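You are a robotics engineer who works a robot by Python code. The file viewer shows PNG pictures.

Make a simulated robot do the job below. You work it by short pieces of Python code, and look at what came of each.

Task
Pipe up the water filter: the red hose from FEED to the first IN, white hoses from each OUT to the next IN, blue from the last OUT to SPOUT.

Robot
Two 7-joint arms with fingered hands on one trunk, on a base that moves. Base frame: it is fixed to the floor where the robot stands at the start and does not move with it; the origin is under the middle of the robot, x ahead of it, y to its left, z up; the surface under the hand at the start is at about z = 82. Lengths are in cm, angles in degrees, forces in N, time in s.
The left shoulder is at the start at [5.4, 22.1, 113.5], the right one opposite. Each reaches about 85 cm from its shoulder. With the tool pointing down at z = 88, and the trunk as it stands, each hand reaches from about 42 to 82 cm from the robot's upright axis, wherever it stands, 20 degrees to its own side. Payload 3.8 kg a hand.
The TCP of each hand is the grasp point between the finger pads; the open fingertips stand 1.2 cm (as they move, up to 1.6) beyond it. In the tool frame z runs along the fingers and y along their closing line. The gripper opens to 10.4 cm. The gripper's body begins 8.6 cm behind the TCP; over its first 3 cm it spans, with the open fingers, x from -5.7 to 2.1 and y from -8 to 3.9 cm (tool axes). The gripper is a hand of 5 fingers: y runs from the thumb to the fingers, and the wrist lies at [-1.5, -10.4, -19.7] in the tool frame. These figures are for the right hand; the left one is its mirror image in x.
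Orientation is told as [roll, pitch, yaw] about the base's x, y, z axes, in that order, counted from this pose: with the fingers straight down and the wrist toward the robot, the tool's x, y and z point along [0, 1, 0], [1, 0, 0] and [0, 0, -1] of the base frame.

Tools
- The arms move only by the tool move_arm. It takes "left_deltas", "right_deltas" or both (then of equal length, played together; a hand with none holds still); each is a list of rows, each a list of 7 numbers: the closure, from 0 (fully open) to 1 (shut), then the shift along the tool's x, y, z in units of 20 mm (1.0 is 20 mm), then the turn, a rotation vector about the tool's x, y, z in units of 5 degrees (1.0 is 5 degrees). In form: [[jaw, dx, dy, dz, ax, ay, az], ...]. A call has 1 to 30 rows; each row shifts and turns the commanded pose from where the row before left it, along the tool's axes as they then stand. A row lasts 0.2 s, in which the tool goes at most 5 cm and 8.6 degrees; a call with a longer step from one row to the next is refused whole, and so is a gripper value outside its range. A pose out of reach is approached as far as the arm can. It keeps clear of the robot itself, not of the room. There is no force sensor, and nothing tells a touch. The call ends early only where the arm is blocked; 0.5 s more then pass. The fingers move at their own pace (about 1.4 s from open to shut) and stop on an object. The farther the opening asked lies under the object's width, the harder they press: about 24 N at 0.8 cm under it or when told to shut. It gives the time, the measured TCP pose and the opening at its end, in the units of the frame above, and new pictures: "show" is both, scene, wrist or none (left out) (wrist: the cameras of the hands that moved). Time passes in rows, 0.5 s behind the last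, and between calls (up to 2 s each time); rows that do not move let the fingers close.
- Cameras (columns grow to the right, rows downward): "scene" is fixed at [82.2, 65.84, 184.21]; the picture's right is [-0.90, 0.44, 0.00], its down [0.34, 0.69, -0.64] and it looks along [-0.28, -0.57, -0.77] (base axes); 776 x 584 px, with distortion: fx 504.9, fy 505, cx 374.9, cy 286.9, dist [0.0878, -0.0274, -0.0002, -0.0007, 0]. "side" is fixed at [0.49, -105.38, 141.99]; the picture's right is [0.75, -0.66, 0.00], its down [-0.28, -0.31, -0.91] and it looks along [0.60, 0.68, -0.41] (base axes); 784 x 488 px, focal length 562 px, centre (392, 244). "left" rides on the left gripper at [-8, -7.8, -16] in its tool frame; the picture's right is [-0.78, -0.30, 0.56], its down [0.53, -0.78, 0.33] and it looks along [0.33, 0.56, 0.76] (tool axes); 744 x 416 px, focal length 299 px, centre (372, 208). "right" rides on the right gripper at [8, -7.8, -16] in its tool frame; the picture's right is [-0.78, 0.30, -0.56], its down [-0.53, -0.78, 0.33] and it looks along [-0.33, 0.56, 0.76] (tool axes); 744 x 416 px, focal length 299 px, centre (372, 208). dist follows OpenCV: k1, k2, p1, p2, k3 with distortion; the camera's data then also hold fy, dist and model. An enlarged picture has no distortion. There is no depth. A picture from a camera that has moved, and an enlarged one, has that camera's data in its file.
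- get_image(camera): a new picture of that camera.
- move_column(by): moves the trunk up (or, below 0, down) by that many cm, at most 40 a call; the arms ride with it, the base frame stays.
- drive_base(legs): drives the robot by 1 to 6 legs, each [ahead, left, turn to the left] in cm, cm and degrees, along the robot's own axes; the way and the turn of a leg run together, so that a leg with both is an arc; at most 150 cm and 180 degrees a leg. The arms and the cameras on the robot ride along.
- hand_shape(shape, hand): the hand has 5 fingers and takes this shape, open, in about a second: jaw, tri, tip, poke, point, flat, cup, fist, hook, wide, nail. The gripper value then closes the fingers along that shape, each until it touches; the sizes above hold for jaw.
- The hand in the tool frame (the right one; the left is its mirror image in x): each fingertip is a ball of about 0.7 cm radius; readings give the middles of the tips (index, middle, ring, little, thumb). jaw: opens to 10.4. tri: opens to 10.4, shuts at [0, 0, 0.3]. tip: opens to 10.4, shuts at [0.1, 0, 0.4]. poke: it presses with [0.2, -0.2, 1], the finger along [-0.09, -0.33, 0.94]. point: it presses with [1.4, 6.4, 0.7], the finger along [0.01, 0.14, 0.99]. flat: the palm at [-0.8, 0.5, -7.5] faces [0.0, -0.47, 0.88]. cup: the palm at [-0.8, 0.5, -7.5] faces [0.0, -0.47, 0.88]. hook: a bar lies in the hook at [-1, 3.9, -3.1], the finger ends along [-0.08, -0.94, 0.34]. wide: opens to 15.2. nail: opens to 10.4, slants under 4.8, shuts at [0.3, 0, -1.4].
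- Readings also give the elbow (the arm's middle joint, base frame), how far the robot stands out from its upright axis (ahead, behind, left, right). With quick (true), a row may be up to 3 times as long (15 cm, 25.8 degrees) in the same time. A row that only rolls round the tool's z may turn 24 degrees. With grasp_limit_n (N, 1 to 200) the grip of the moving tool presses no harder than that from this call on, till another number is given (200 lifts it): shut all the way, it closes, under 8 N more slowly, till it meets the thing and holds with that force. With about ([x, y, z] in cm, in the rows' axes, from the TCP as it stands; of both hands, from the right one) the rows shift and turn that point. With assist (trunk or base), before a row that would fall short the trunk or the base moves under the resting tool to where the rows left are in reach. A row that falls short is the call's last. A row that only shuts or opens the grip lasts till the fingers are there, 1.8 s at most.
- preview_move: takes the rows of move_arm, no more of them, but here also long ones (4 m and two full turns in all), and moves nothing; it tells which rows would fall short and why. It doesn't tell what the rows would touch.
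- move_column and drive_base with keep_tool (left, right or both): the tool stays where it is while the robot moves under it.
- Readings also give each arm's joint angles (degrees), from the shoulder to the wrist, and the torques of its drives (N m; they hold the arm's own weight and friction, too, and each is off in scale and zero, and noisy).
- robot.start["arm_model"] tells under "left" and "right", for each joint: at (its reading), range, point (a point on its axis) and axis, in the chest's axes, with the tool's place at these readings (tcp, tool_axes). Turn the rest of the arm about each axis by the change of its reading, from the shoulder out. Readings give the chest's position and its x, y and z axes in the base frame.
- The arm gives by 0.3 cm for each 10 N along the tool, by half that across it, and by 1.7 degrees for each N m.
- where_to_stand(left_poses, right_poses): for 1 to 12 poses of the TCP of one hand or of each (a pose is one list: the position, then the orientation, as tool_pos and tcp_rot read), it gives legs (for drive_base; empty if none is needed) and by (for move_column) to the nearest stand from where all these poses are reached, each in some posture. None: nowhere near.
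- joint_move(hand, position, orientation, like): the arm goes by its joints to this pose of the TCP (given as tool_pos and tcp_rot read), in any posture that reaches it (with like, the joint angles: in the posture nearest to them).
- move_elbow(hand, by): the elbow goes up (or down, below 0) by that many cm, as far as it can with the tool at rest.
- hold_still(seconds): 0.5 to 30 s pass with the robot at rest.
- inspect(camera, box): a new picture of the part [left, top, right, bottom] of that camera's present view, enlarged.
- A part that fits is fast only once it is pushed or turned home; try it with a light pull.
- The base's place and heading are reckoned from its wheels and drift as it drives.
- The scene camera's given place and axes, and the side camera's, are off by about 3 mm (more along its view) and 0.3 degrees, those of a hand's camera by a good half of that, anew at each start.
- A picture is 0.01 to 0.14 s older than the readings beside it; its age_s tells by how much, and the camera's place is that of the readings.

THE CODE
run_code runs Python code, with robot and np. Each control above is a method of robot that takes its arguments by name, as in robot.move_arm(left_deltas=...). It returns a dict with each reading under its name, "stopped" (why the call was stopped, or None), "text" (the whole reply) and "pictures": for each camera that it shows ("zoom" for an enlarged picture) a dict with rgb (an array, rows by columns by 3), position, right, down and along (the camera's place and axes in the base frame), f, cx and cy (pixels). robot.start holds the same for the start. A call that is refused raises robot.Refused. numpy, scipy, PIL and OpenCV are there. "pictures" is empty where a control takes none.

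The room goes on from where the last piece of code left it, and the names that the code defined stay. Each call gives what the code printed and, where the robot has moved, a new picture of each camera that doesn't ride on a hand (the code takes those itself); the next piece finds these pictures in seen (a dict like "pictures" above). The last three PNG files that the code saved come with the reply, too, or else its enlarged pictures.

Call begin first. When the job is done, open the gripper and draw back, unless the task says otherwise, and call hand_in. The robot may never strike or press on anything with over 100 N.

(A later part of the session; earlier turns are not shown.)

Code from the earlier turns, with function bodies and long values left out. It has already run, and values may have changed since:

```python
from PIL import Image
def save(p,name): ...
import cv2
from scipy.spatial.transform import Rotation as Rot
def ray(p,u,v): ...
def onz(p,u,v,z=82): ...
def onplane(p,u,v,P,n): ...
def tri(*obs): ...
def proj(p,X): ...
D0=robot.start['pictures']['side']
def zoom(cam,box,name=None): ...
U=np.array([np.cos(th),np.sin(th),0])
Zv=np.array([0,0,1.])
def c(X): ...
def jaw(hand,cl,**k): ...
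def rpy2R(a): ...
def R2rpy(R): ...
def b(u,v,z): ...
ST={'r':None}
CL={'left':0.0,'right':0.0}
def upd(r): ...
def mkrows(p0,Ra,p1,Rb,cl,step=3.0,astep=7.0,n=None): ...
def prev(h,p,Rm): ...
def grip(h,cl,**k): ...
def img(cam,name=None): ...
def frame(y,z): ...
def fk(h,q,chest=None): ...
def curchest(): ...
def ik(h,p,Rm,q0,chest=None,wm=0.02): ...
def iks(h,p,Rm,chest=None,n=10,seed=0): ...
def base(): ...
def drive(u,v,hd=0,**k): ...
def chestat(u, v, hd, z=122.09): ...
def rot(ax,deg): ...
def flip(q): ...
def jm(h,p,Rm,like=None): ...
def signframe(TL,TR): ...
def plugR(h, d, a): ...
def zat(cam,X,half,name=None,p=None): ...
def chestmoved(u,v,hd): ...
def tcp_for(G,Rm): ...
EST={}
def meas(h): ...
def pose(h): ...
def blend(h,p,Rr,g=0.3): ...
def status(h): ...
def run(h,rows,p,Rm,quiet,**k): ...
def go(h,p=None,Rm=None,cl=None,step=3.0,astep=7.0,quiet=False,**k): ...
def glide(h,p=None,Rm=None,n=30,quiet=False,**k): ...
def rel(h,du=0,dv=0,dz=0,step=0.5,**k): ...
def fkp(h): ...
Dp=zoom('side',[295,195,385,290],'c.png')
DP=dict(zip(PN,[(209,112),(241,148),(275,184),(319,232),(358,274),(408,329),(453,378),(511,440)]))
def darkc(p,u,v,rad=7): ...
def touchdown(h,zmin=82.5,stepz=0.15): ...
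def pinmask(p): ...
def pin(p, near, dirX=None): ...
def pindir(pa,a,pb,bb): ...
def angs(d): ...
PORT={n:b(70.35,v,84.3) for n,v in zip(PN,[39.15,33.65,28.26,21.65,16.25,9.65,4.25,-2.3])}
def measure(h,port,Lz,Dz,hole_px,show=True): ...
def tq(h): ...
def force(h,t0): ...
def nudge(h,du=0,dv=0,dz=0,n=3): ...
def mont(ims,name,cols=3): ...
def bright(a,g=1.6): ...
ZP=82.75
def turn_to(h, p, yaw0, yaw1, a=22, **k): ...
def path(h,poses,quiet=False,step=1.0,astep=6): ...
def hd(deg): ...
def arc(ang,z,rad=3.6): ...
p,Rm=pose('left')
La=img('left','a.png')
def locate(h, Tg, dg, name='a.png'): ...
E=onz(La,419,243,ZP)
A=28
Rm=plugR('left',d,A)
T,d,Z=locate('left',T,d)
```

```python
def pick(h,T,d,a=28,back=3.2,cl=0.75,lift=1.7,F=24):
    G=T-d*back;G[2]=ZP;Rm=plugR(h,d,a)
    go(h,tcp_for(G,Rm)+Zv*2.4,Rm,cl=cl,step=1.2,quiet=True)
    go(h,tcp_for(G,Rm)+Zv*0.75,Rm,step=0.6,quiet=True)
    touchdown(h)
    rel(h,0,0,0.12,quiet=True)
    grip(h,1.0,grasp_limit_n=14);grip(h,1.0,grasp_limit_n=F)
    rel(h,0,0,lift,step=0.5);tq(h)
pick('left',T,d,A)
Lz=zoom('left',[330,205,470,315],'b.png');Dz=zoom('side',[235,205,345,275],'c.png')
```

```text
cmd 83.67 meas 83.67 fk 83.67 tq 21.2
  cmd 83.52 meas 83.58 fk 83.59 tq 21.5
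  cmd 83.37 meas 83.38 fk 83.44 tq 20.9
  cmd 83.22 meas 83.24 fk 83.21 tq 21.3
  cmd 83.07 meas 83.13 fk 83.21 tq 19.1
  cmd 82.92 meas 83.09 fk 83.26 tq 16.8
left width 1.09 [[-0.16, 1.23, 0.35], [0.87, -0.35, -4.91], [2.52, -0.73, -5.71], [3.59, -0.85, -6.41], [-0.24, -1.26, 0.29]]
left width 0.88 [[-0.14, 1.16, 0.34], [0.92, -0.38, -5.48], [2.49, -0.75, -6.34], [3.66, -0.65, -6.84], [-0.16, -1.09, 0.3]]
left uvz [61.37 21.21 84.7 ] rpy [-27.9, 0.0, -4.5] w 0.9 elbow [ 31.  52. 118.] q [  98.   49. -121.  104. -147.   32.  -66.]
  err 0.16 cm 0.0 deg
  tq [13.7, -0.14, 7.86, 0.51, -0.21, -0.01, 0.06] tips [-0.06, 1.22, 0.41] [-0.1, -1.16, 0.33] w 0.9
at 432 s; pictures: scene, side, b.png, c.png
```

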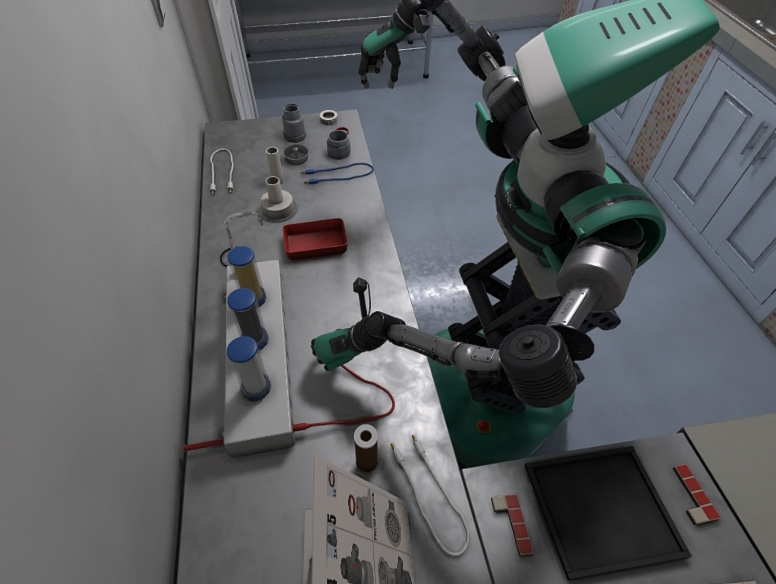

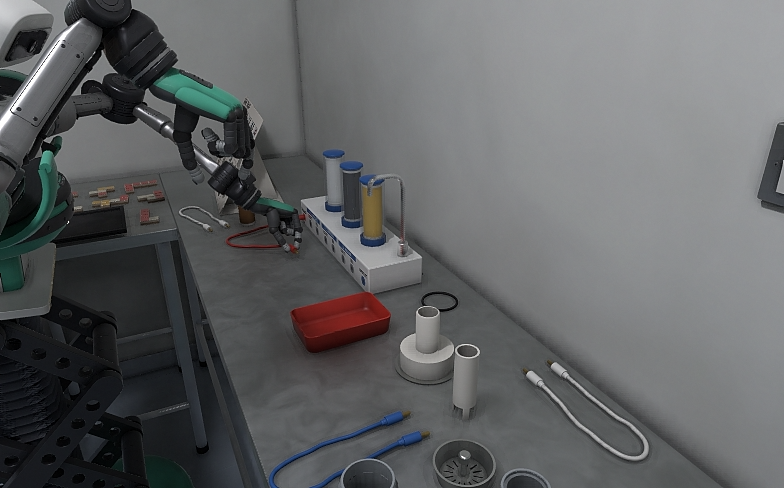

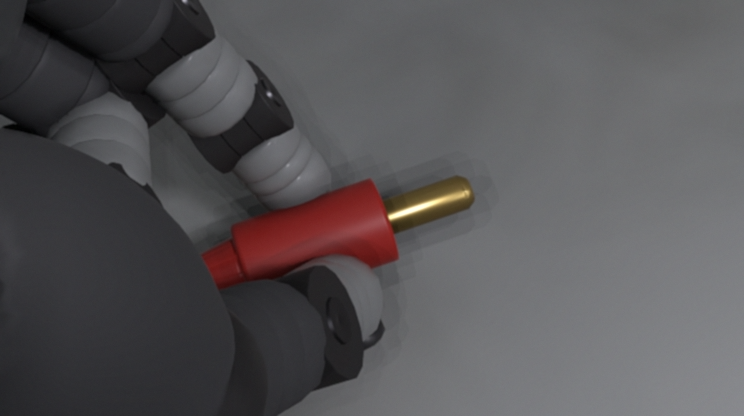

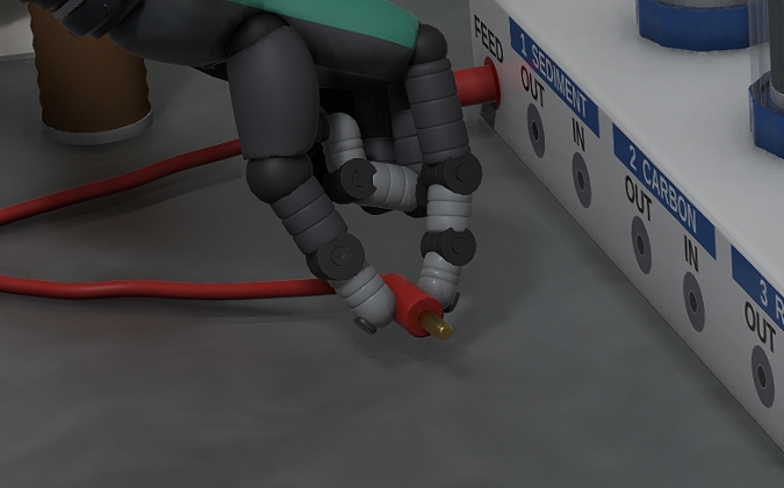

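```python
def sidebox(port):
    u,v=proj(D0,PORT[port]);return [int(u-35),int(v-22),int(u+35),int(v+28)]
HB={'left':[350,195,490,305],'right':[254,195,394,305]}
def holepx(Z,port,search=22):
    q=proj(Z,PORT[port]);g=cv2.GaussianBlur(np.asarray(Z['rgb']).astype(np.float32).max(2),(0,0),2.5)
    u0,v0=int(q[0]),int(q[1]);w=g[v0-search:v0+search+1,u0-search:u0+search+1]
    j,i=np.unravel_index(np.argmin(w),w.shape);return darkc(Z,u0-search+i,v0-search+j,rad=16)
def look(h,port,hp=None,names=('a.png','b.png')):
    Lz=zoom(h,HB[h]);Dz=zoom('side',sidebox(port))
    hp=holepx(Lz,port) if hp is None else hp
    o,dd,H=measure(h,port,Lz,Dz,hp)
    p,_=pose(h);a=pin(Lz,p+U*2.5-Zv*.4);d=pin(Dz,p+U*2.5-Zv*.4)
    for Z,pp,hh,nm in [(Lz,a,hp,names[0]),(Dz,d,proj(Dz,ray(Dp,*DP[port])[0]+100*ray(Dp,*DP[port])[1]),names[1])]:
        im=bright(Z['rgb'],1.4).copy()
        for x,col in [(pp[0],(0,255,0)),(pp[1],(0,255,0)),(hh,(0,255,255))]: cv2.circle(im,(int(round(x[0])),int(round(x[1]))),2,col,-1)
        Image.fromarray(im).save(nm)
    return o,dd,H
OFF=b(3.3,-0.2,-0.55)
glide('left',b(62,25,84.85),plugR('left',hd(-35),A),n=12,quiet=True)
glide('left',PORT['IN1']-OFF-U*2,plugR('left',U,A),n=12)
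o,dd,H=look('left','IN1')
```

```text
left uvz [65.02 28.52 84.72] rpy [-27.8, 0.1, 74.7] w 0.9 elbow [ 36.  43. 113.] q [  86.   29. -104.   86. -137.   94.  -16.]
  err 0.15 cm 0.2 deg
tip [68.27 28.11 84.44] [0.02, 0.02] hole [70.28 27.98 84.45] [0.03, 0.03] hole-tip [ 2.01 -0.13  0.01] yaw,pitch [ 2.7 -0.1] px [396. 217.] [328. 235.]
at 437 s; pictures: scene, side, a.png, b.png
```

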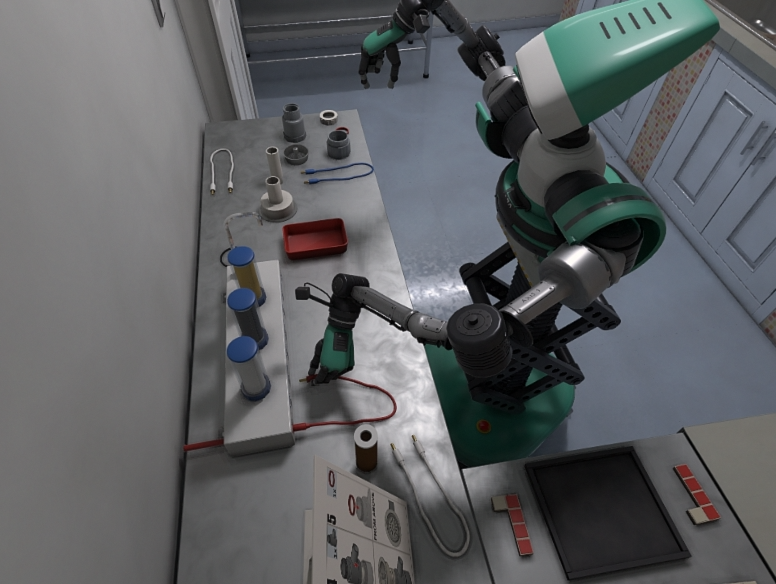

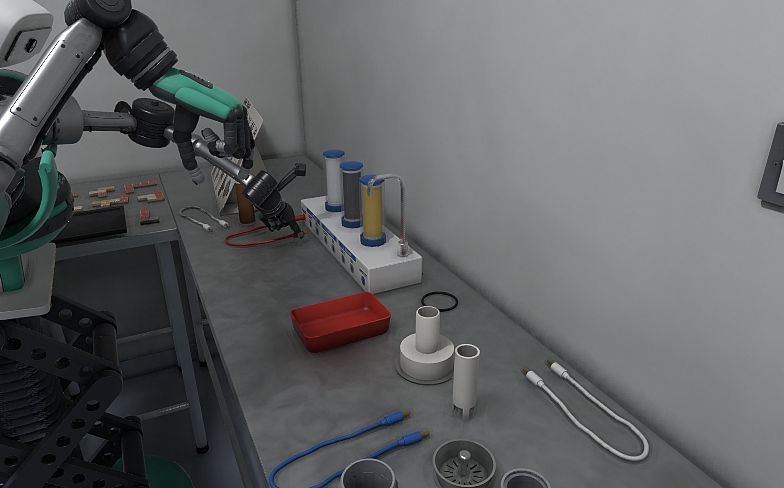

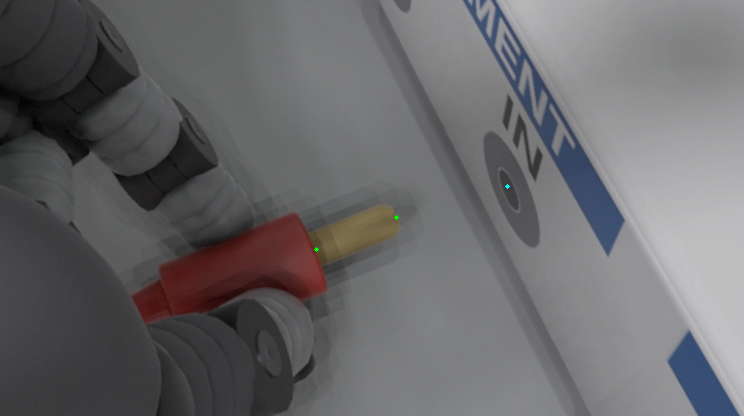

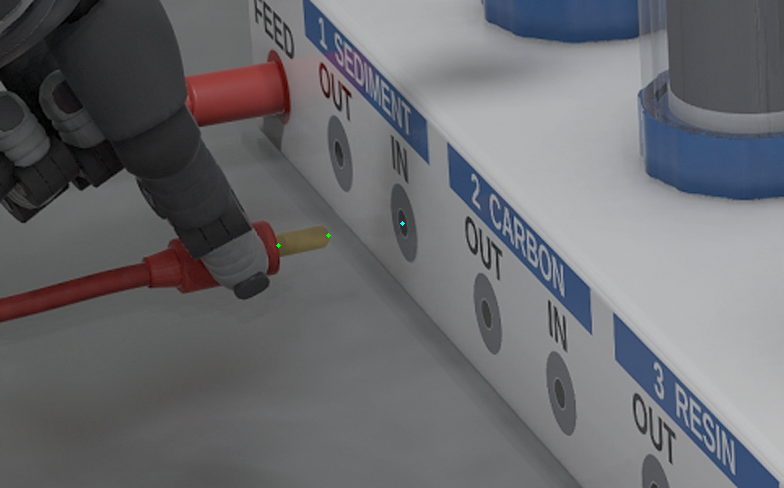

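```python
def align(h,o,dd,gap,fixdir=True):
    p,Rm=pose(h);tip=p+dd*3.25-Zv*0.3
    Rc=Rot.align_vectors([U],[dd])[0].as_matrix() if fixdir else np.eye(3)
    go(h,tip+o-U*gap+Rc@(p-tip),Rc@Rm,step=0.5,astep=3,quiet=True)
align('left',o,dd,0.5)
o,dd,H=look('left','IN1')
```

```text
tip [69.77 27.82 84.47] [0.04, 0.04] hole [70.11 28.12 84.4 ] [0.24, 0.24] hole-tip [ 0.33  0.3  -0.08] yaw,pitch [-3.9  0.5] px [400. 226.] [383. 228.]
at 438 s; pictures: scene, side, a.png, b.png
```

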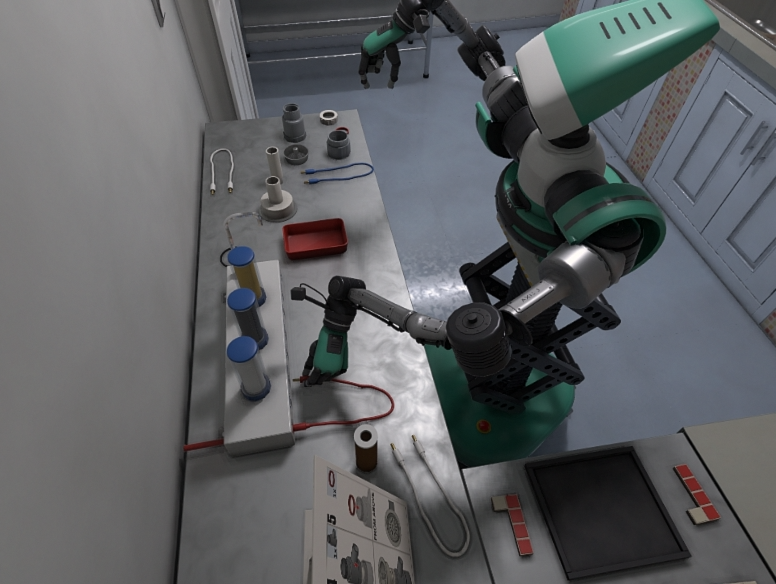

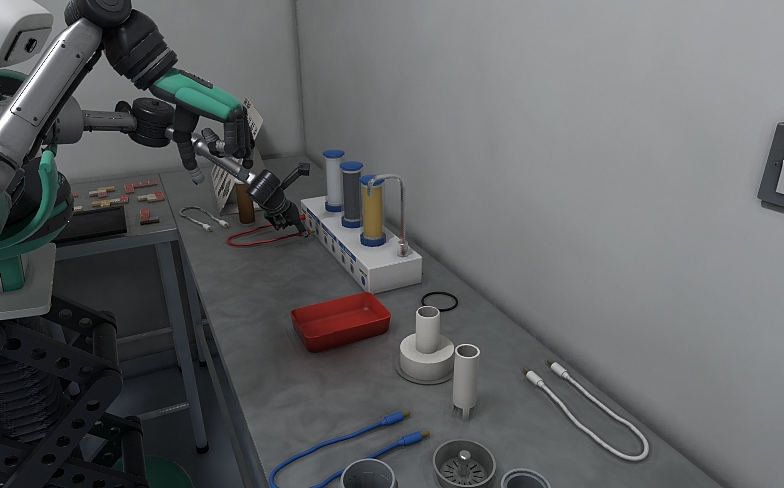

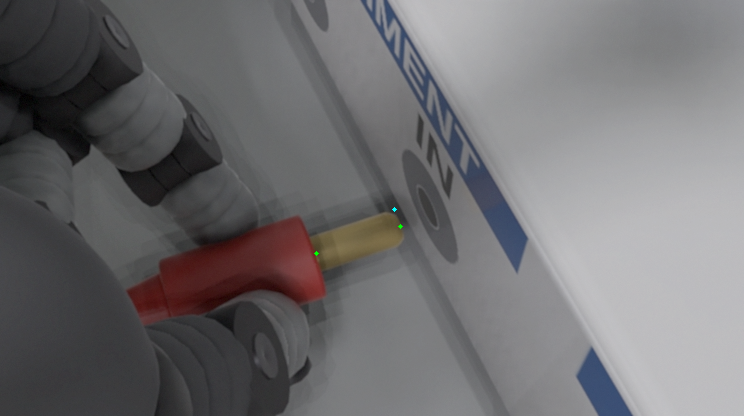

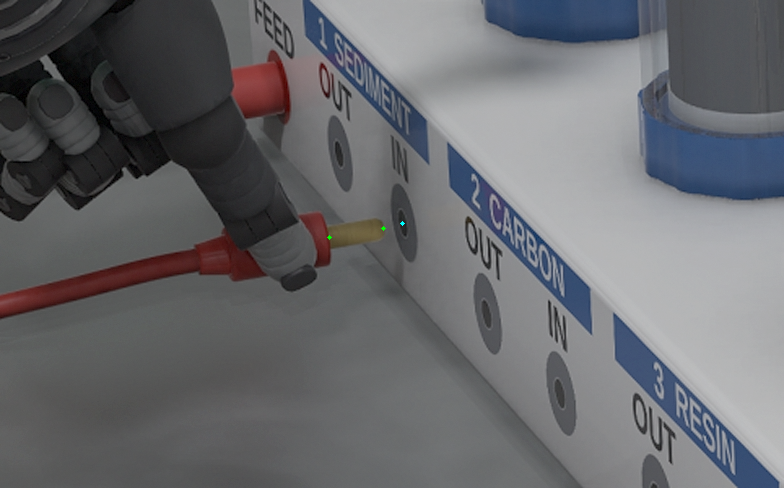

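```python
o,dd,H=look('left','IN1',(428,207))
align('left',o,dd*0.5+U*0.5,0.35)
Lz=zoom('left',HB['left']);Dz=zoom('side',sidebox('IN1'))
Image.fromarray(bright(Lz['rgb'],1.4)).save('a.png');Image.fromarray(bright(Dz['rgb'],1.4)).save('b.png')
```

```text
tip [69.77 27.82 84.47] [0.04, 0.04] hole [70.36 27.96 84.47] [0.05, 0.05] hole-tip [ 0.59  0.13 -0.  ] yaw,pitch [-4.   0.6] px [400. 226.] [383. 228.]
at 439 s; pictures: scene, side, a.png, b.png
```

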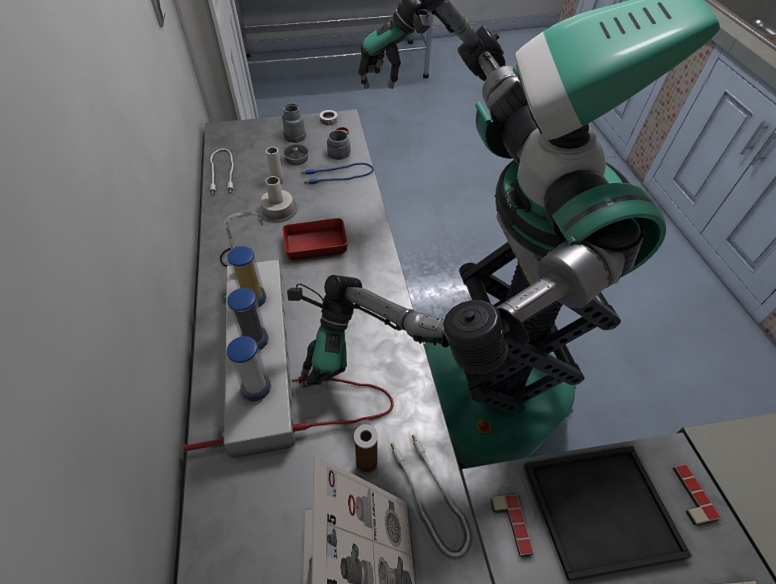

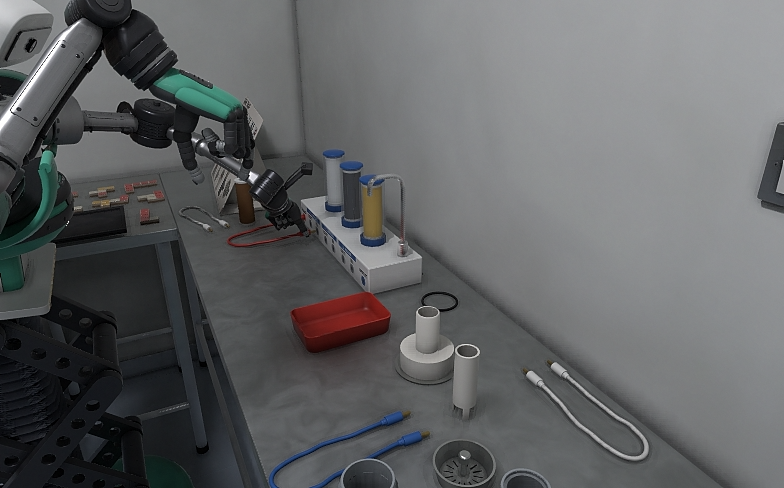

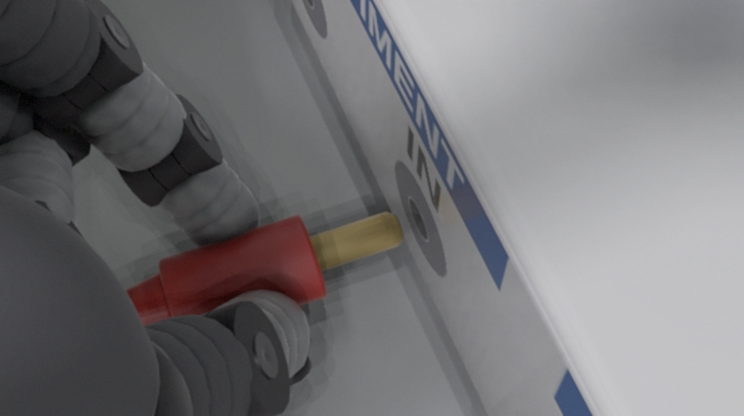

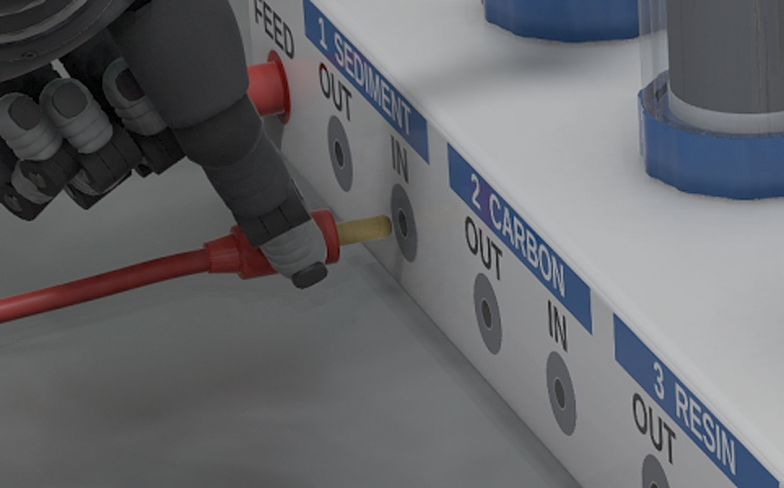

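```python
def crop(port,Z=None):
    Z=zoom('side',sidebox(port)) if Z is None else Z
    o,d=ray(Dp,*DP[port]);u,v=np.round(proj(Z,o+100*d)).astype(int)
    return cv2.resize(bright(Z['rgb'][v-60:v+80,u-160:u+40]),None,fx=1.6,fy=1.6,interpolation=cv2.INTER_CUBIC)
def tq0(h): return np.array(ST['r'][h+'_joint torques'],float)
def press(h,port,t0,Fmax,steps,du=0.25,k=0.05,name='a.png',zb=0.0):
    ims=[];F=np.zeros(3)
    for i in range(steps):
        dv=float(np.clip(-k*F[1],-.15,.15));dz=float(np.clip(-k*(F[2]-zb),-.2,.2))
        nudge(h,du if F[0]<Fmax else 0.0,dv,dz,n=2);F=force(h,t0);r=ST['r']
        print(i,c(fkp(h)),'F',np.round(F,1),r[h+'_fingertips'][0],r[h+'_fingertips'][4])
        ims.append(crop(port))
        if F[0]>Fmax and abs(F[1])<1.5 and abs(F[2]-zb)<1.5: break
    mont(ims,name,4)
t0=tq0('left')
press('left','IN1',t0,10,8)
```

```text
0 [66.93 28.54 84.83] F [ 1.6  0.6 -2. ] [-0.28, 1.16, 0.44] [-0.24, -1.26, 0.3]
1 [67.27 28.48 84.87] F [ 0.7  0.1 -0.7] [-0.28, 1.16, 0.44] [-0.24, -1.26, 0.3]
2 [67.52 28.53 84.99] F [ 1.  -0.2  1.1] [-0.28, 1.16, 0.44] [-0.24, -1.26, 0.3]
3 [67.72 28.48 85.08] F [ 4.6 -1.  -0.5] [-0.28, 1.19, 0.41] [-0.24, -1.26, 0.3]
4 [67.87 28.58 84.99] F [ 4.2  1.8 -0.7] [-0.11, 1.13, 0.31] [-0.08, -1.18, 0.25]
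5 [68.08 28.41 85.02] F [ 3.6  0.4 -0.5] [-0.11, 1.13, 0.31] [-0.28, -1.16, 0.29]
6 [68.25 28.51 85.01] F [ 6.3  0.4 -0.8] [-0.11, 1.13, 0.31] [-0.12, -1.19, 0.26]
7 [68.45 28.42 85.09] F [9.8 0.1 0.4] [-0.11, 1.13, 0.31] [-0.12, -1.19, 0.26]
at 445 s; pictures: scene, side, a.png
```

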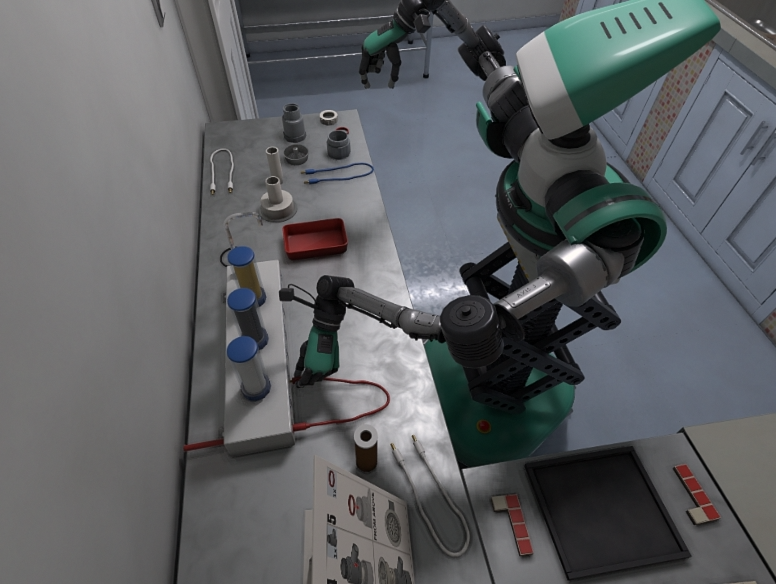

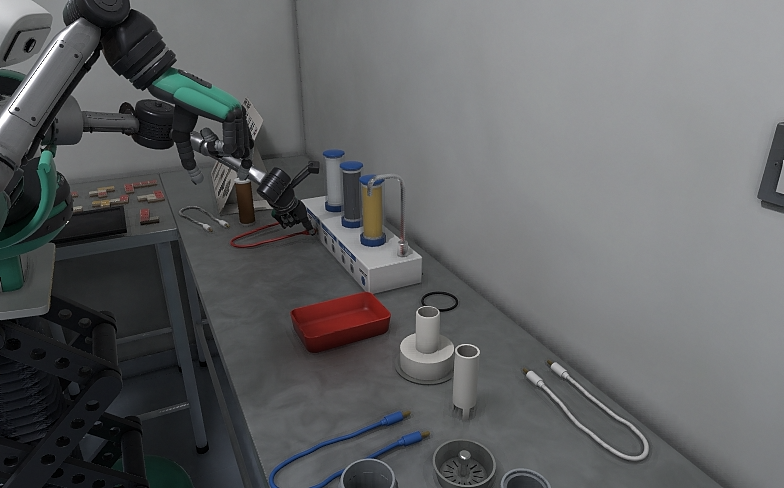

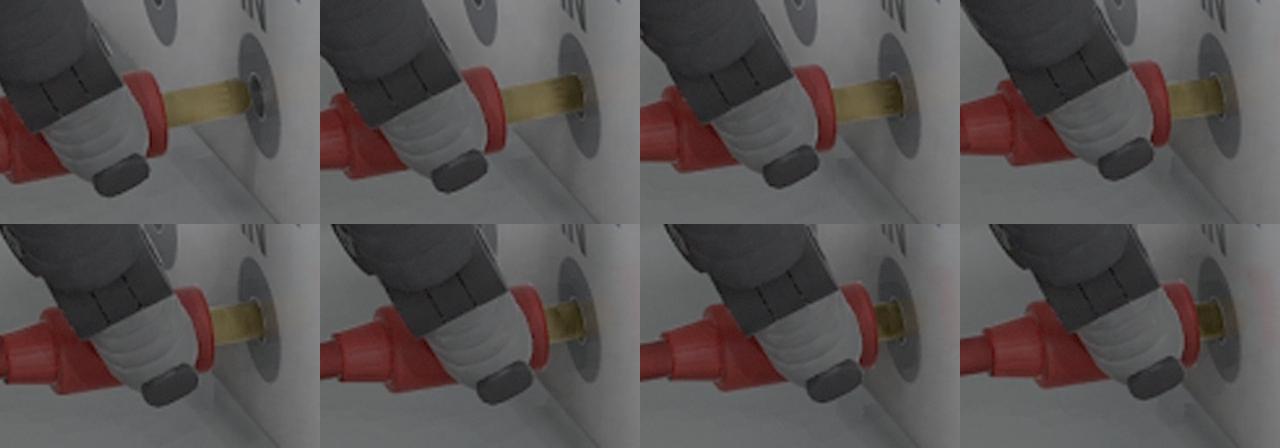

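```python
def neck(h,port,t0,u_tcp=66.4,z_tcp=84.62,a=36,v=None):
    F=force(h,t0);nudge(h,-min(max(F[0],0)/18,0.7),0,0)
    grip(h,0.78);EST.pop(h,None);p=(meas(h)[0]+fkp(h))/2;EST[h]=(p,meas(h)[1]);pc=c(p)
    v=pc[1] if v is None else v
    go(h,b(u_tcp,v,z_tcp),plugR(h,U,a),step=0.6,astep=3)
    t1=tq0(h);grip(h,1.0,grasp_limit_n=30);print('side load',force(h,t1))
    return t1
t1=neck('left','IN1',t0)
Image.fromarray(bright(zoom('left',HB['left'])['rgb'],1.4)).save('b.png')
press('left','IN1',t1,22,10,du=0.3,zb=0.5)
Image.fromarray(bright(zoom('left',HB['left'])['rgb'],1.4)).save('c.png')
```

```text
left width 2.38 [[-0.04, 1.86, 0.35], [0.82, -0.29, -4.99], [2.51, -0.72, -5.8], [3.69, -0.81, -6.3], [-0.05, -1.97, 0.36]]
left uvz [66.45 28.51 84.74] rpy [-35.9, -0.1, 74.5] w 2.35 elbow [ 36.  43. 112.] q [  84.   29. -106.   86. -144.   92.   -9.]
  err 0.15 cm 0.2 deg
left width 0.2 [[-0.19, 1.01, 0.52], [0.89, -0.31, -5.28], [2.51, -0.72, -5.96], [3.51, -0.73, -6.69], [-0.04, -0.87, 0.29]]
side load [0.86 0.05 0.63]
0 [66.46 28.57 84.68] F [ 5.4  0.3 -0.5] [-0.1, 0.94, 0.42] [0.06, -0.92, 0.33]
1 [66.53 28.39 84.81] F [10.7 -0.6 -0.6] [-0.1, 0.94, 0.42] [0.13, -0.87, 0.32]
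2 [66.64 28.52 84.88] F [14.6 -1.4  0.8] [-0.05, 1.0, 0.54] [0.19, -0.81, 0.26]
3 [66.98 28.57 84.74] F [15.3  0.  -1.1] [-0.13, 0.88, 0.5] [0.19, -0.81, 0.26]
4 [67.13 28.47 84.76] F [18.2 -0.2 -0.2] [-0.13, 0.88, 0.5] [0.19, -0.81, 0.26]
5 [67.24 28.7  84.8 ] F [23.7 -0.   0.7] [-0.13, 0.88, 0.5] [0.24, -0.73, 0.31]
at 454 s; pictures: scene, side, b.png, a.png, c.png
```

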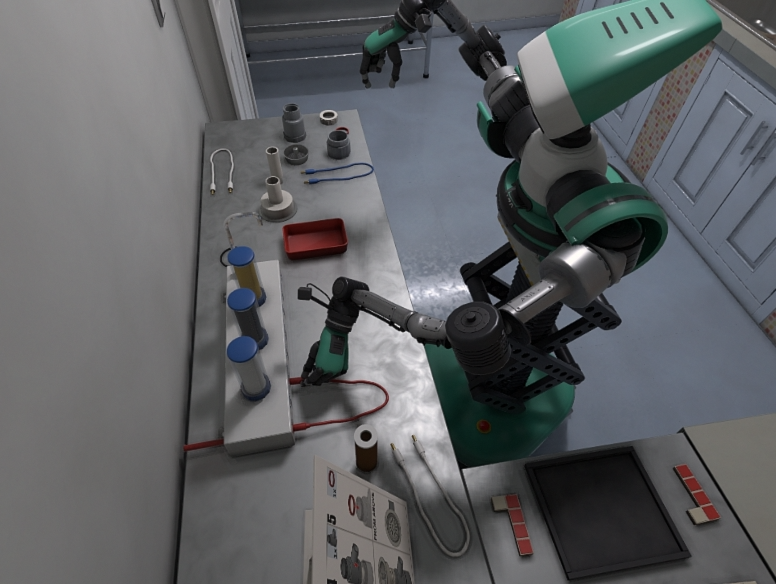

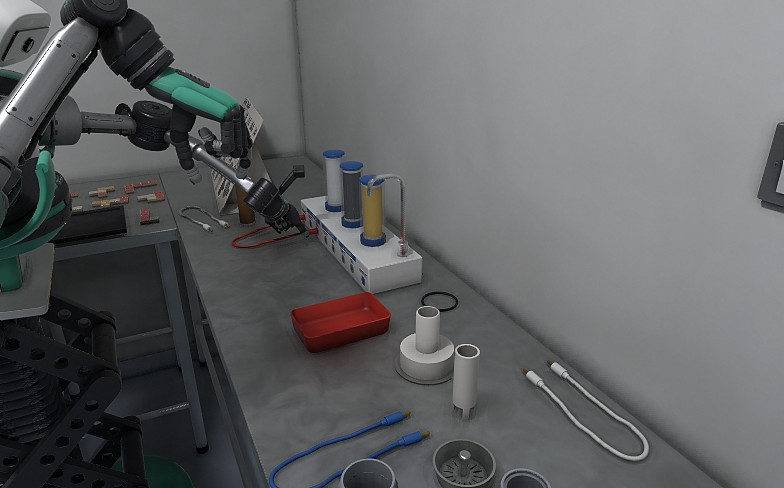

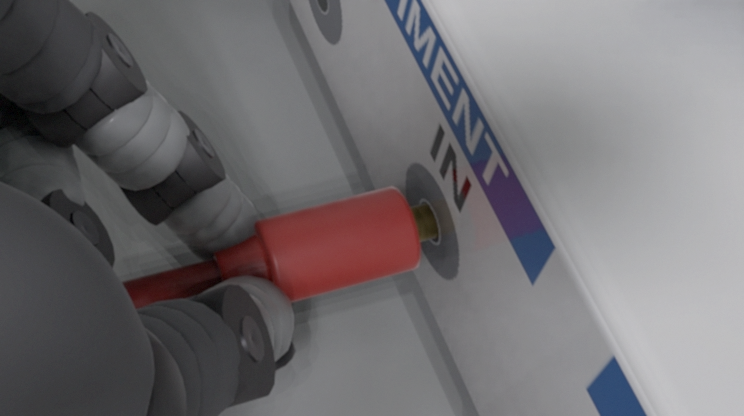

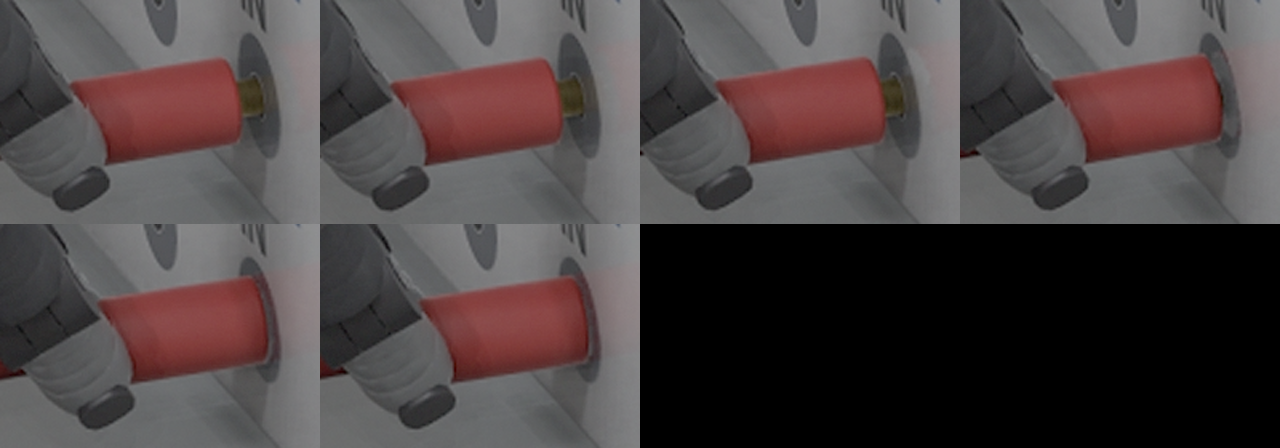

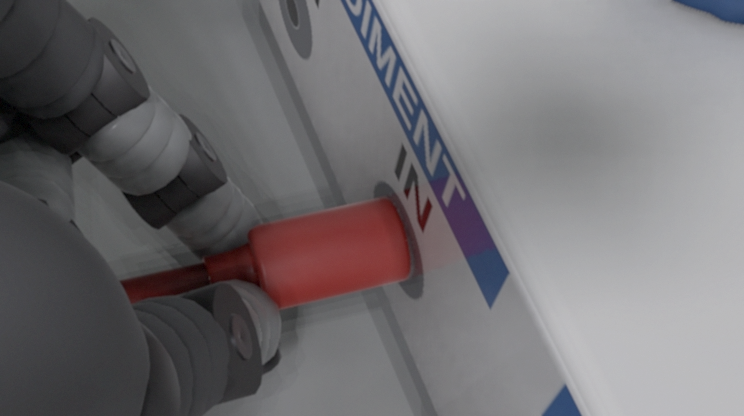

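```python
def finish(h,port,t1,name='a.png'):
    ims=[crop(port)];F=force(h,t1)
    for i in range(6):
        nudge(h,-float(np.clip((F[0]+4.5)/22,0.12,0.7)));F=force(h,t1);print(' pull',np.round(F,1))
        if F[0]<-3: break
    ims.append(crop(port))
    nudge(h,0.8);F=force(h,t1);print(' push',np.round(F,1));nudge(h,-F[0]/18);print(' rest',np.round(force(h,t1),1))
    grip(h,0.76);EST.pop(h,None);p,Rm=pose(h)
    go(h,p+b(-0.3,0,4),step=1,quiet=True);ims.append(crop(port));mont(ims,name)
finish('left','IN1',t1)
go('left',b(56,28,100),plugR('left',U,22))
go('left',b(45,38,104),plugR('left',hd(-65),25))
drive(6,2,0)
La=img('left','b.png');Sz=zoom('scene',[330,390,490,570],'c.png')
```

```text
pull [12.1  0.4  1.5]
 pull [-2.1 -0.1  2. ]
 pull [-6.6 -0.3  3.4]
 push [ 8.9 -0.2  1.4]
 rest [ 1.5 -0.1  2.7]
left width 2.71 [[0.02, 2.04, 0.39], [0.75, -0.23, -4.93], [2.47, -0.75, -5.64], [3.7, -0.86, -6.16], [-0.07, -2.07, 0.32]]
left uvz [55.96 27.97 99.87] rpy [-22.1, 0.2, 74.8] w 2.69 elbow [ 34.  47. 125.] q [ 113.   38. -110.  112. -111.  106.  -12.]
  err 0.14 cm 0.3 deg
left uvz [ 48.8   34.63 102.42] rpy [-23.9, 0.4, 31.7] w 2.69 elbow [ 15.  60. 120.] q [ 127.   85. -117.  144. -128.   81.  -63.]
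  err 5.32 cm 22.1 deg
base (array([5.66, 1.59]), np.float64(-0.3000000000000007)) [45.8, 37.8, 57.7, 57.9]
at 468 s; pictures: scene, side, a.png, b.png, c.png
```

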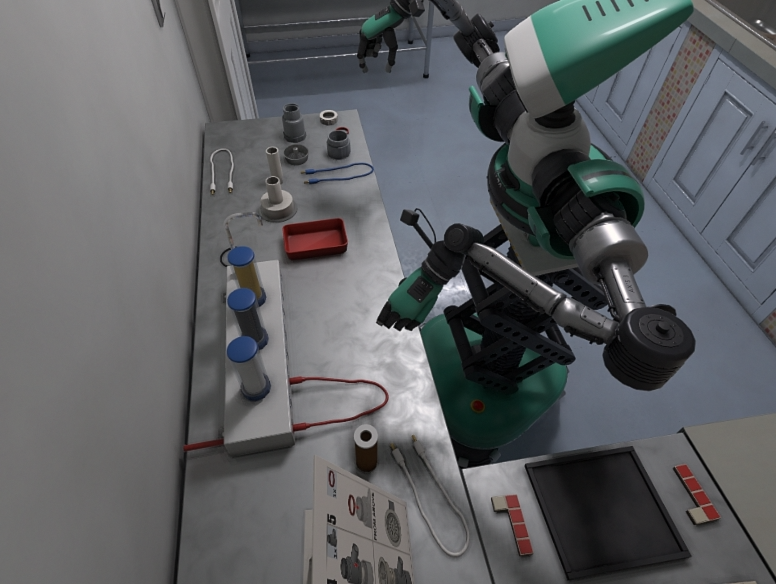

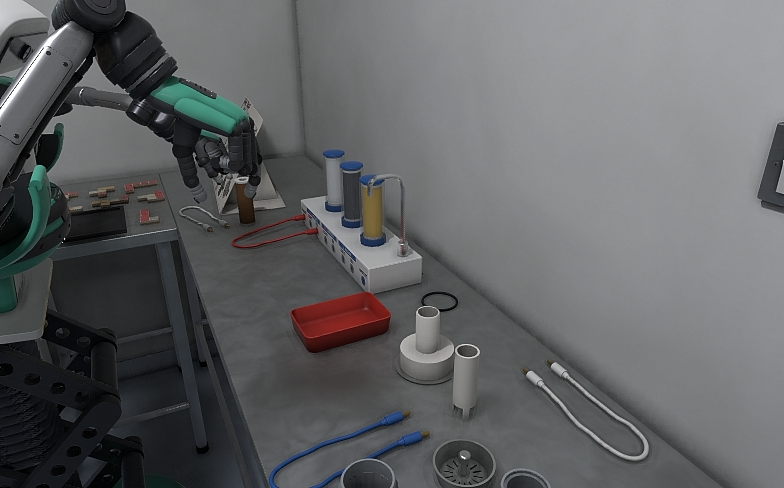

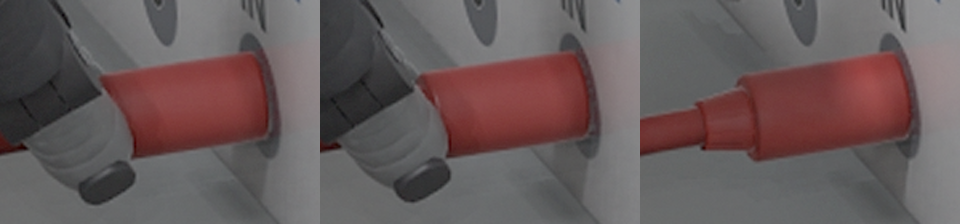

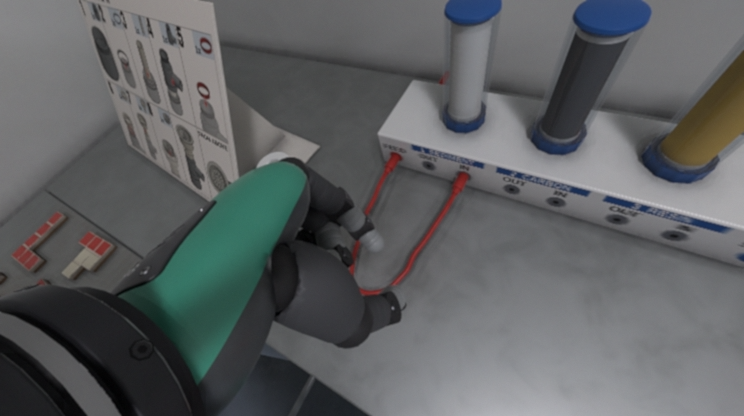

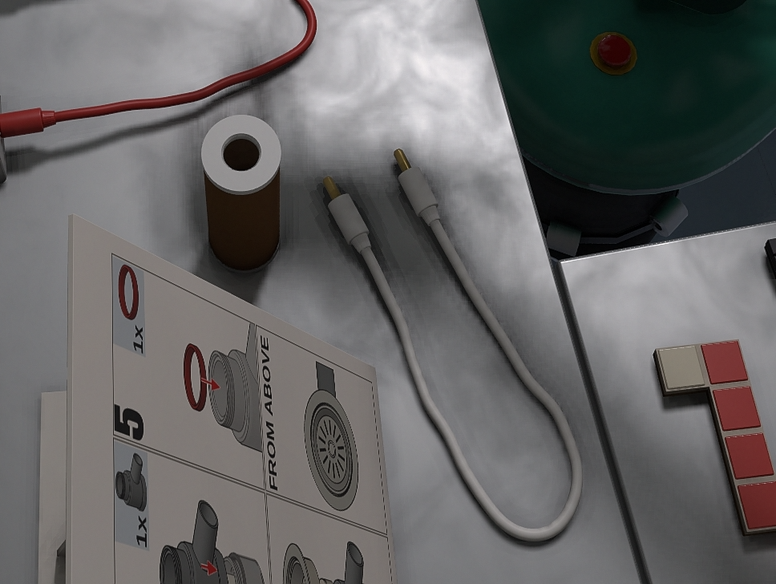

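```python
EST.clear()
T=onz(Sz,397,150,ZP);E=onz(Sz,433,222,ZP);d=(T-E)/np.linalg.norm(T-E);print(c(T),c(E),angs(d))
print('inner',c(onz(Sz,327,177,ZP)),c(onz(Sz,365,249,ZP)))
Rm=plugR('left',d,A);P=tcp_for(T-d*3.2,Rm)
for dz in [0,4,14]: print(ik('left',P+Zv*dz,Rm,ST['r']['left_joint angles']))
print(prev('left',P+Zv*14,Rm)['text'].split('\n')[0])
print('wrist',c(P+Rm@np.array([1.5,-10.4,-19.7])))
```

```text
[45.81 43.8  82.75] [44.73 48.68 82.75] [-77.5   0. ]
inner [50.48 44.69 82.75] [49.17 49.52 82.75]
(array([ 133.3 ,  119.05, -143.33,  106.28,  -89.87,   36.66, -172.  ]), np.float64(1.102295664654841), np.float64(7.939036095194751e-10))
(array([ 134.46,  122.01, -136.74,  108.76,  -89.62,   44.65, -172.  ]), np.float64(0.39270592257102493), np.float64(1.518287717772182e-10))
(array([  99.37,  115.26,  -99.9 ,  113.8 ,  -72.9 ,   43.09, -169.12]), np.float64(0.003043480719853171), np.float64(2.875580184096549))
every row is in reach
wrist [32.64 55.16 99.75]
at 468 s; pictures: scene, side
```

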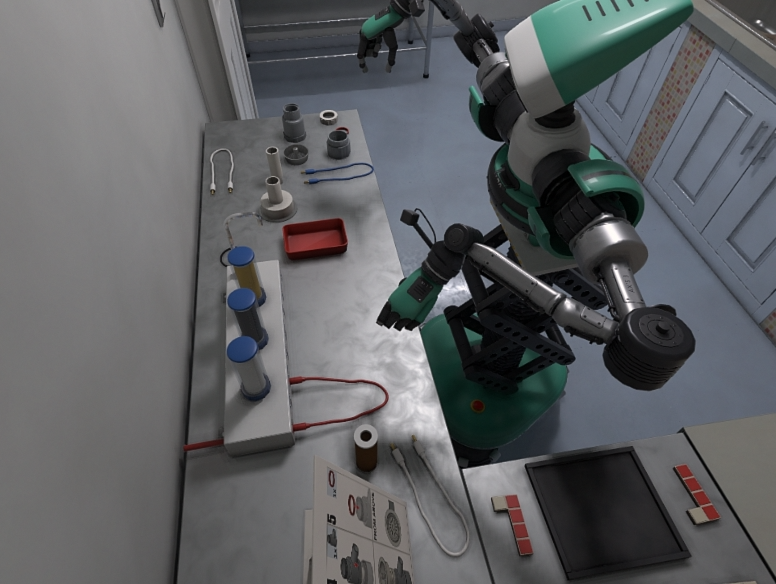

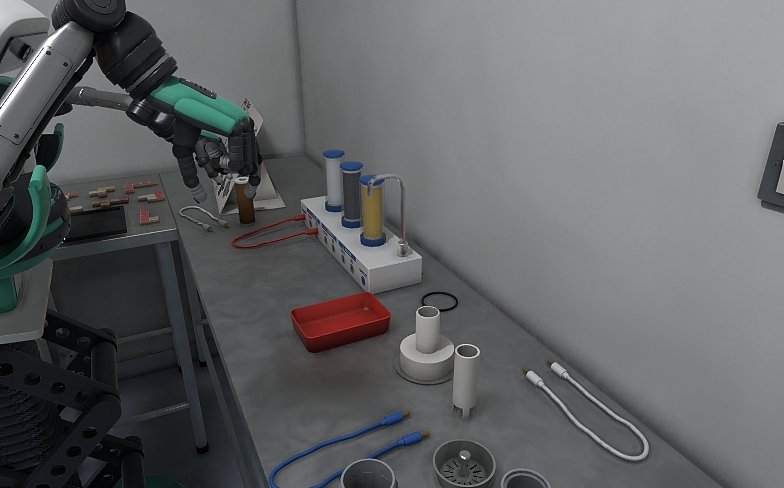

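```python
def best(h,P,Rm,ch,seeds=([90,50,-100,100,-120,60,-110],[60,70,-80,110,-140,35,-110],[90,10,-105,70,-120,90,-20])):
    o=[ik(h,P,Rm,s,ch) for s in seeds];o=[x for x in o if x[1]<0.3 and x[0][5]>0]
    if not o: return None
    x=max(o,key=lambda x:x[2]);return np.round(x[0]).astype(int).tolist(),round(x[2])
for bu,bv,h_ in [(6,10,0),(6,16,0),(2,10,0),(2,16,0),(6,12,10),(6,16,-10)]:
    ch=chestmoved(bu,bv,h_)
    print(bu,bv,h_,best('left',P,Rm,ch),best('left',b(68.5,16.4,84.8),plugR('left',U,28),ch))
```

```text
6 10 0 ([41, 102, -76, 118, -120, 5, -119], 26) ([90, 0, -114, 57, -122, 90, -15], 23)
6 16 0 ([69, 98, -102, 126, -149, 16, -93], 15) ([85, -13, -110, 40, -124, 91, -20], 10)
2 10 0 ([2, 100, -36, 112, -114, 5, -120], 32) ([85, -8, -110, 37, -125, 85, -26], 15)
2 16 0 ([38, 92, -67, 119, -140, 17, -98], 24) None
6 12 10 ([38, 85, -63, 115, -115, 19, -129], 29) ([79, -23, -99, 28, -140, 87, -31], 0)
6 16 -10 ([89, 117, -124, 130, -141, 15, -107], 14) ([92, 4, -116, 60, -117, 93, -8], 22)
at 468 s; pictures: none, as the robot has not moved
```

```python
go('left',b(50,27,106),plugR('left',hd(-50),22))
drive(2,16,0);EST.clear()
A=22;Rm=plugR('left',d,A);P=tcp_for(T-d*3.2,Rm)
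print(prev('left',P+Zv*18,Rm)['text'].split('\n')[0])
if go('left',P+Zv*18-U*1,Rm,cl=0.72):
    print(prev('left',P,Rm)['text'].split('\n')[0])
    if go('left',P+Zv*4,Rm): T,d,Z=locate('left',T,d)
img('left','b.png');
```

```text
left uvz [ 50.22  26.76 106.03] rpy [-22.1, 0.0, 24.9] w 2.69 elbow [ 16.  52. 121.] q [ 129.   82. -112.  139. -119.   80.  -74.]
  err 0.33 cm 0.3 deg
base (array([ 2.35, 16.36]), np.float64(0.09999999999999787)) [47.8, 35.7, 57.6, 57.9]
every row is in reach
left uvz [ 44.02  46.77 101.12] rpy [-22.0, -0.2, -2.9] w 3.0 elbow [  3.  67. 115.] q [ 123.  104. -114.  134. -106.   57. -126.]
  err 0.30 cm 0.2 deg
every row is in reach
left uvz [45.16 46.78 86.97] rpy [-21.8, -0.1, -2.7] w 3.0 elbow [  6.  67. 117.] q [ 106.   96. -125.  126. -131.   33. -110.]
  err 0.30 cm 0.3 deg
tip [46.17 44.55 82.75] heading -76.2 pin len 1.56
at 474 s; pictures: scene, side, a.png, b.png
```

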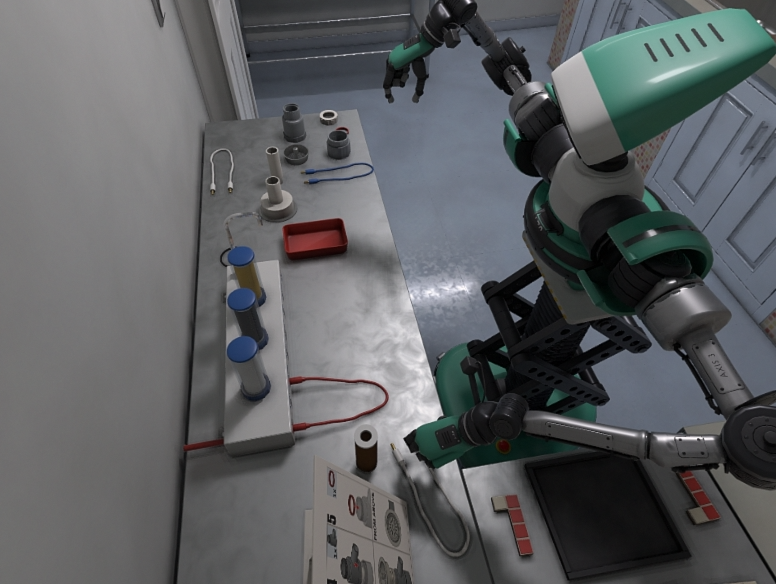

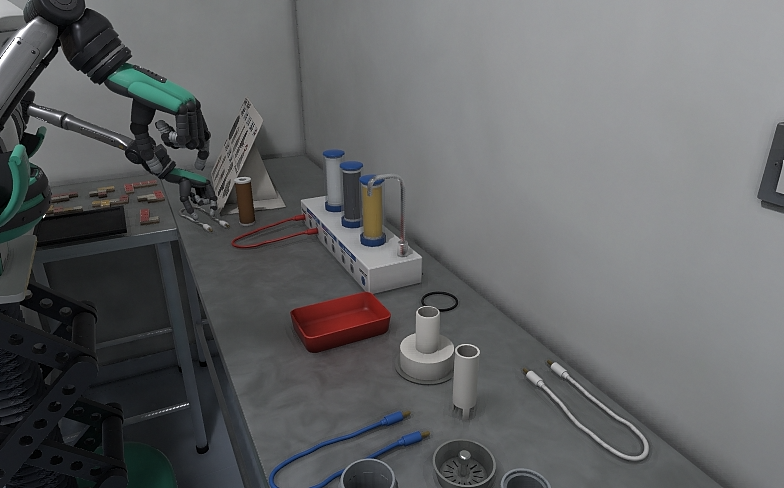

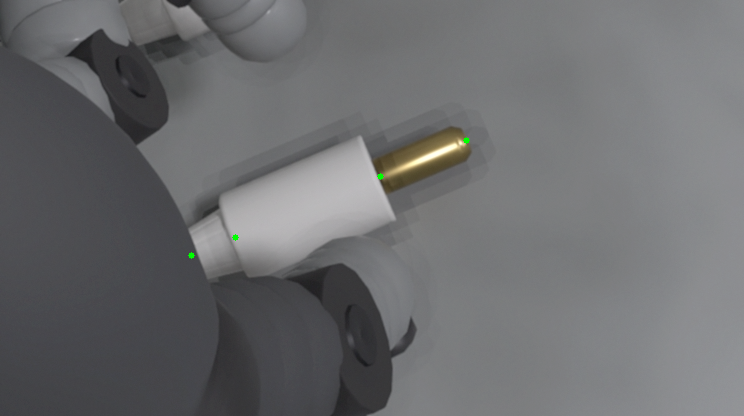

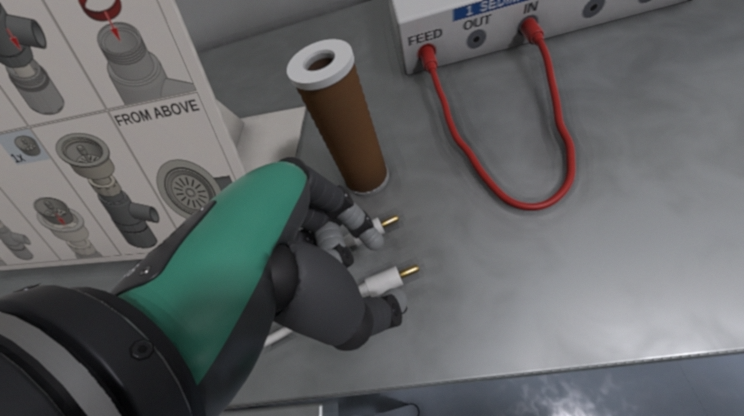

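```python
pick('left',T,d,A)
Lz=zoom('left',[330,205,470,315],'a.png')
glide('left',b(47,35,86.5),plugR('left',hd(-65),A),n=16)
zoom('scene',[270,340,490,570],'b.png');zoom('side',[160,170,345,290],'c.png');
```

```text
cmd 83.67 meas 83.82 fk 83.98 tq 13.1
  cmd 83.52 meas 83.62 fk 83.73 tq 12.9
  cmd 83.37 meas 83.51 fk 83.61 tq 12.8
  cmd 83.22 meas 83.38 fk 83.43 tq 13.3
  cmd 83.07 meas 83.36 fk 83.39 tq 11.8
  cmd 82.92 meas 83.35 fk 83.21 tq 9.3
left width 0.83 [[-0.29, 0.91, 0.36], [0.99, -0.38, -4.98], [2.48, -0.68, -5.81], [3.6, -0.72, -6.34], [-0.11, -1.39, 0.31]]
left width 0.51 [[-0.08, 0.84, 0.45], [0.9, -0.3, -5.76], [2.54, -0.56, -6.45], [3.58, -0.73, -6.86], [-0.03, -1.28, 0.25]]
left uvz [45.39 47.75 84.83] rpy [-22.0, 0.1, -1.5] w 0.78 elbow [  7.  68. 117.] q [ 103.   94. -126.  123. -136.   29. -105.]
  err 0.06 cm 0.1 deg
  tq [5.89, -2.31, 8.02, 2.05, -0.02, -0.42, 0.03] tips [-0.28, 0.94, 0.38] [-0.22, -1.35, 0.27] w 0.78
left uvz [46.97 35.09 86.58] rpy [-22.0, 0.0, 9.8] w 0.79 elbow [ 19.  65. 117.] q [  98.   70. -120.  132. -155.   57.  -60.]
  err 0.13 cm 0.2 deg
at 487 s; pictures: scene, side, a.png, b.png, c.png
```

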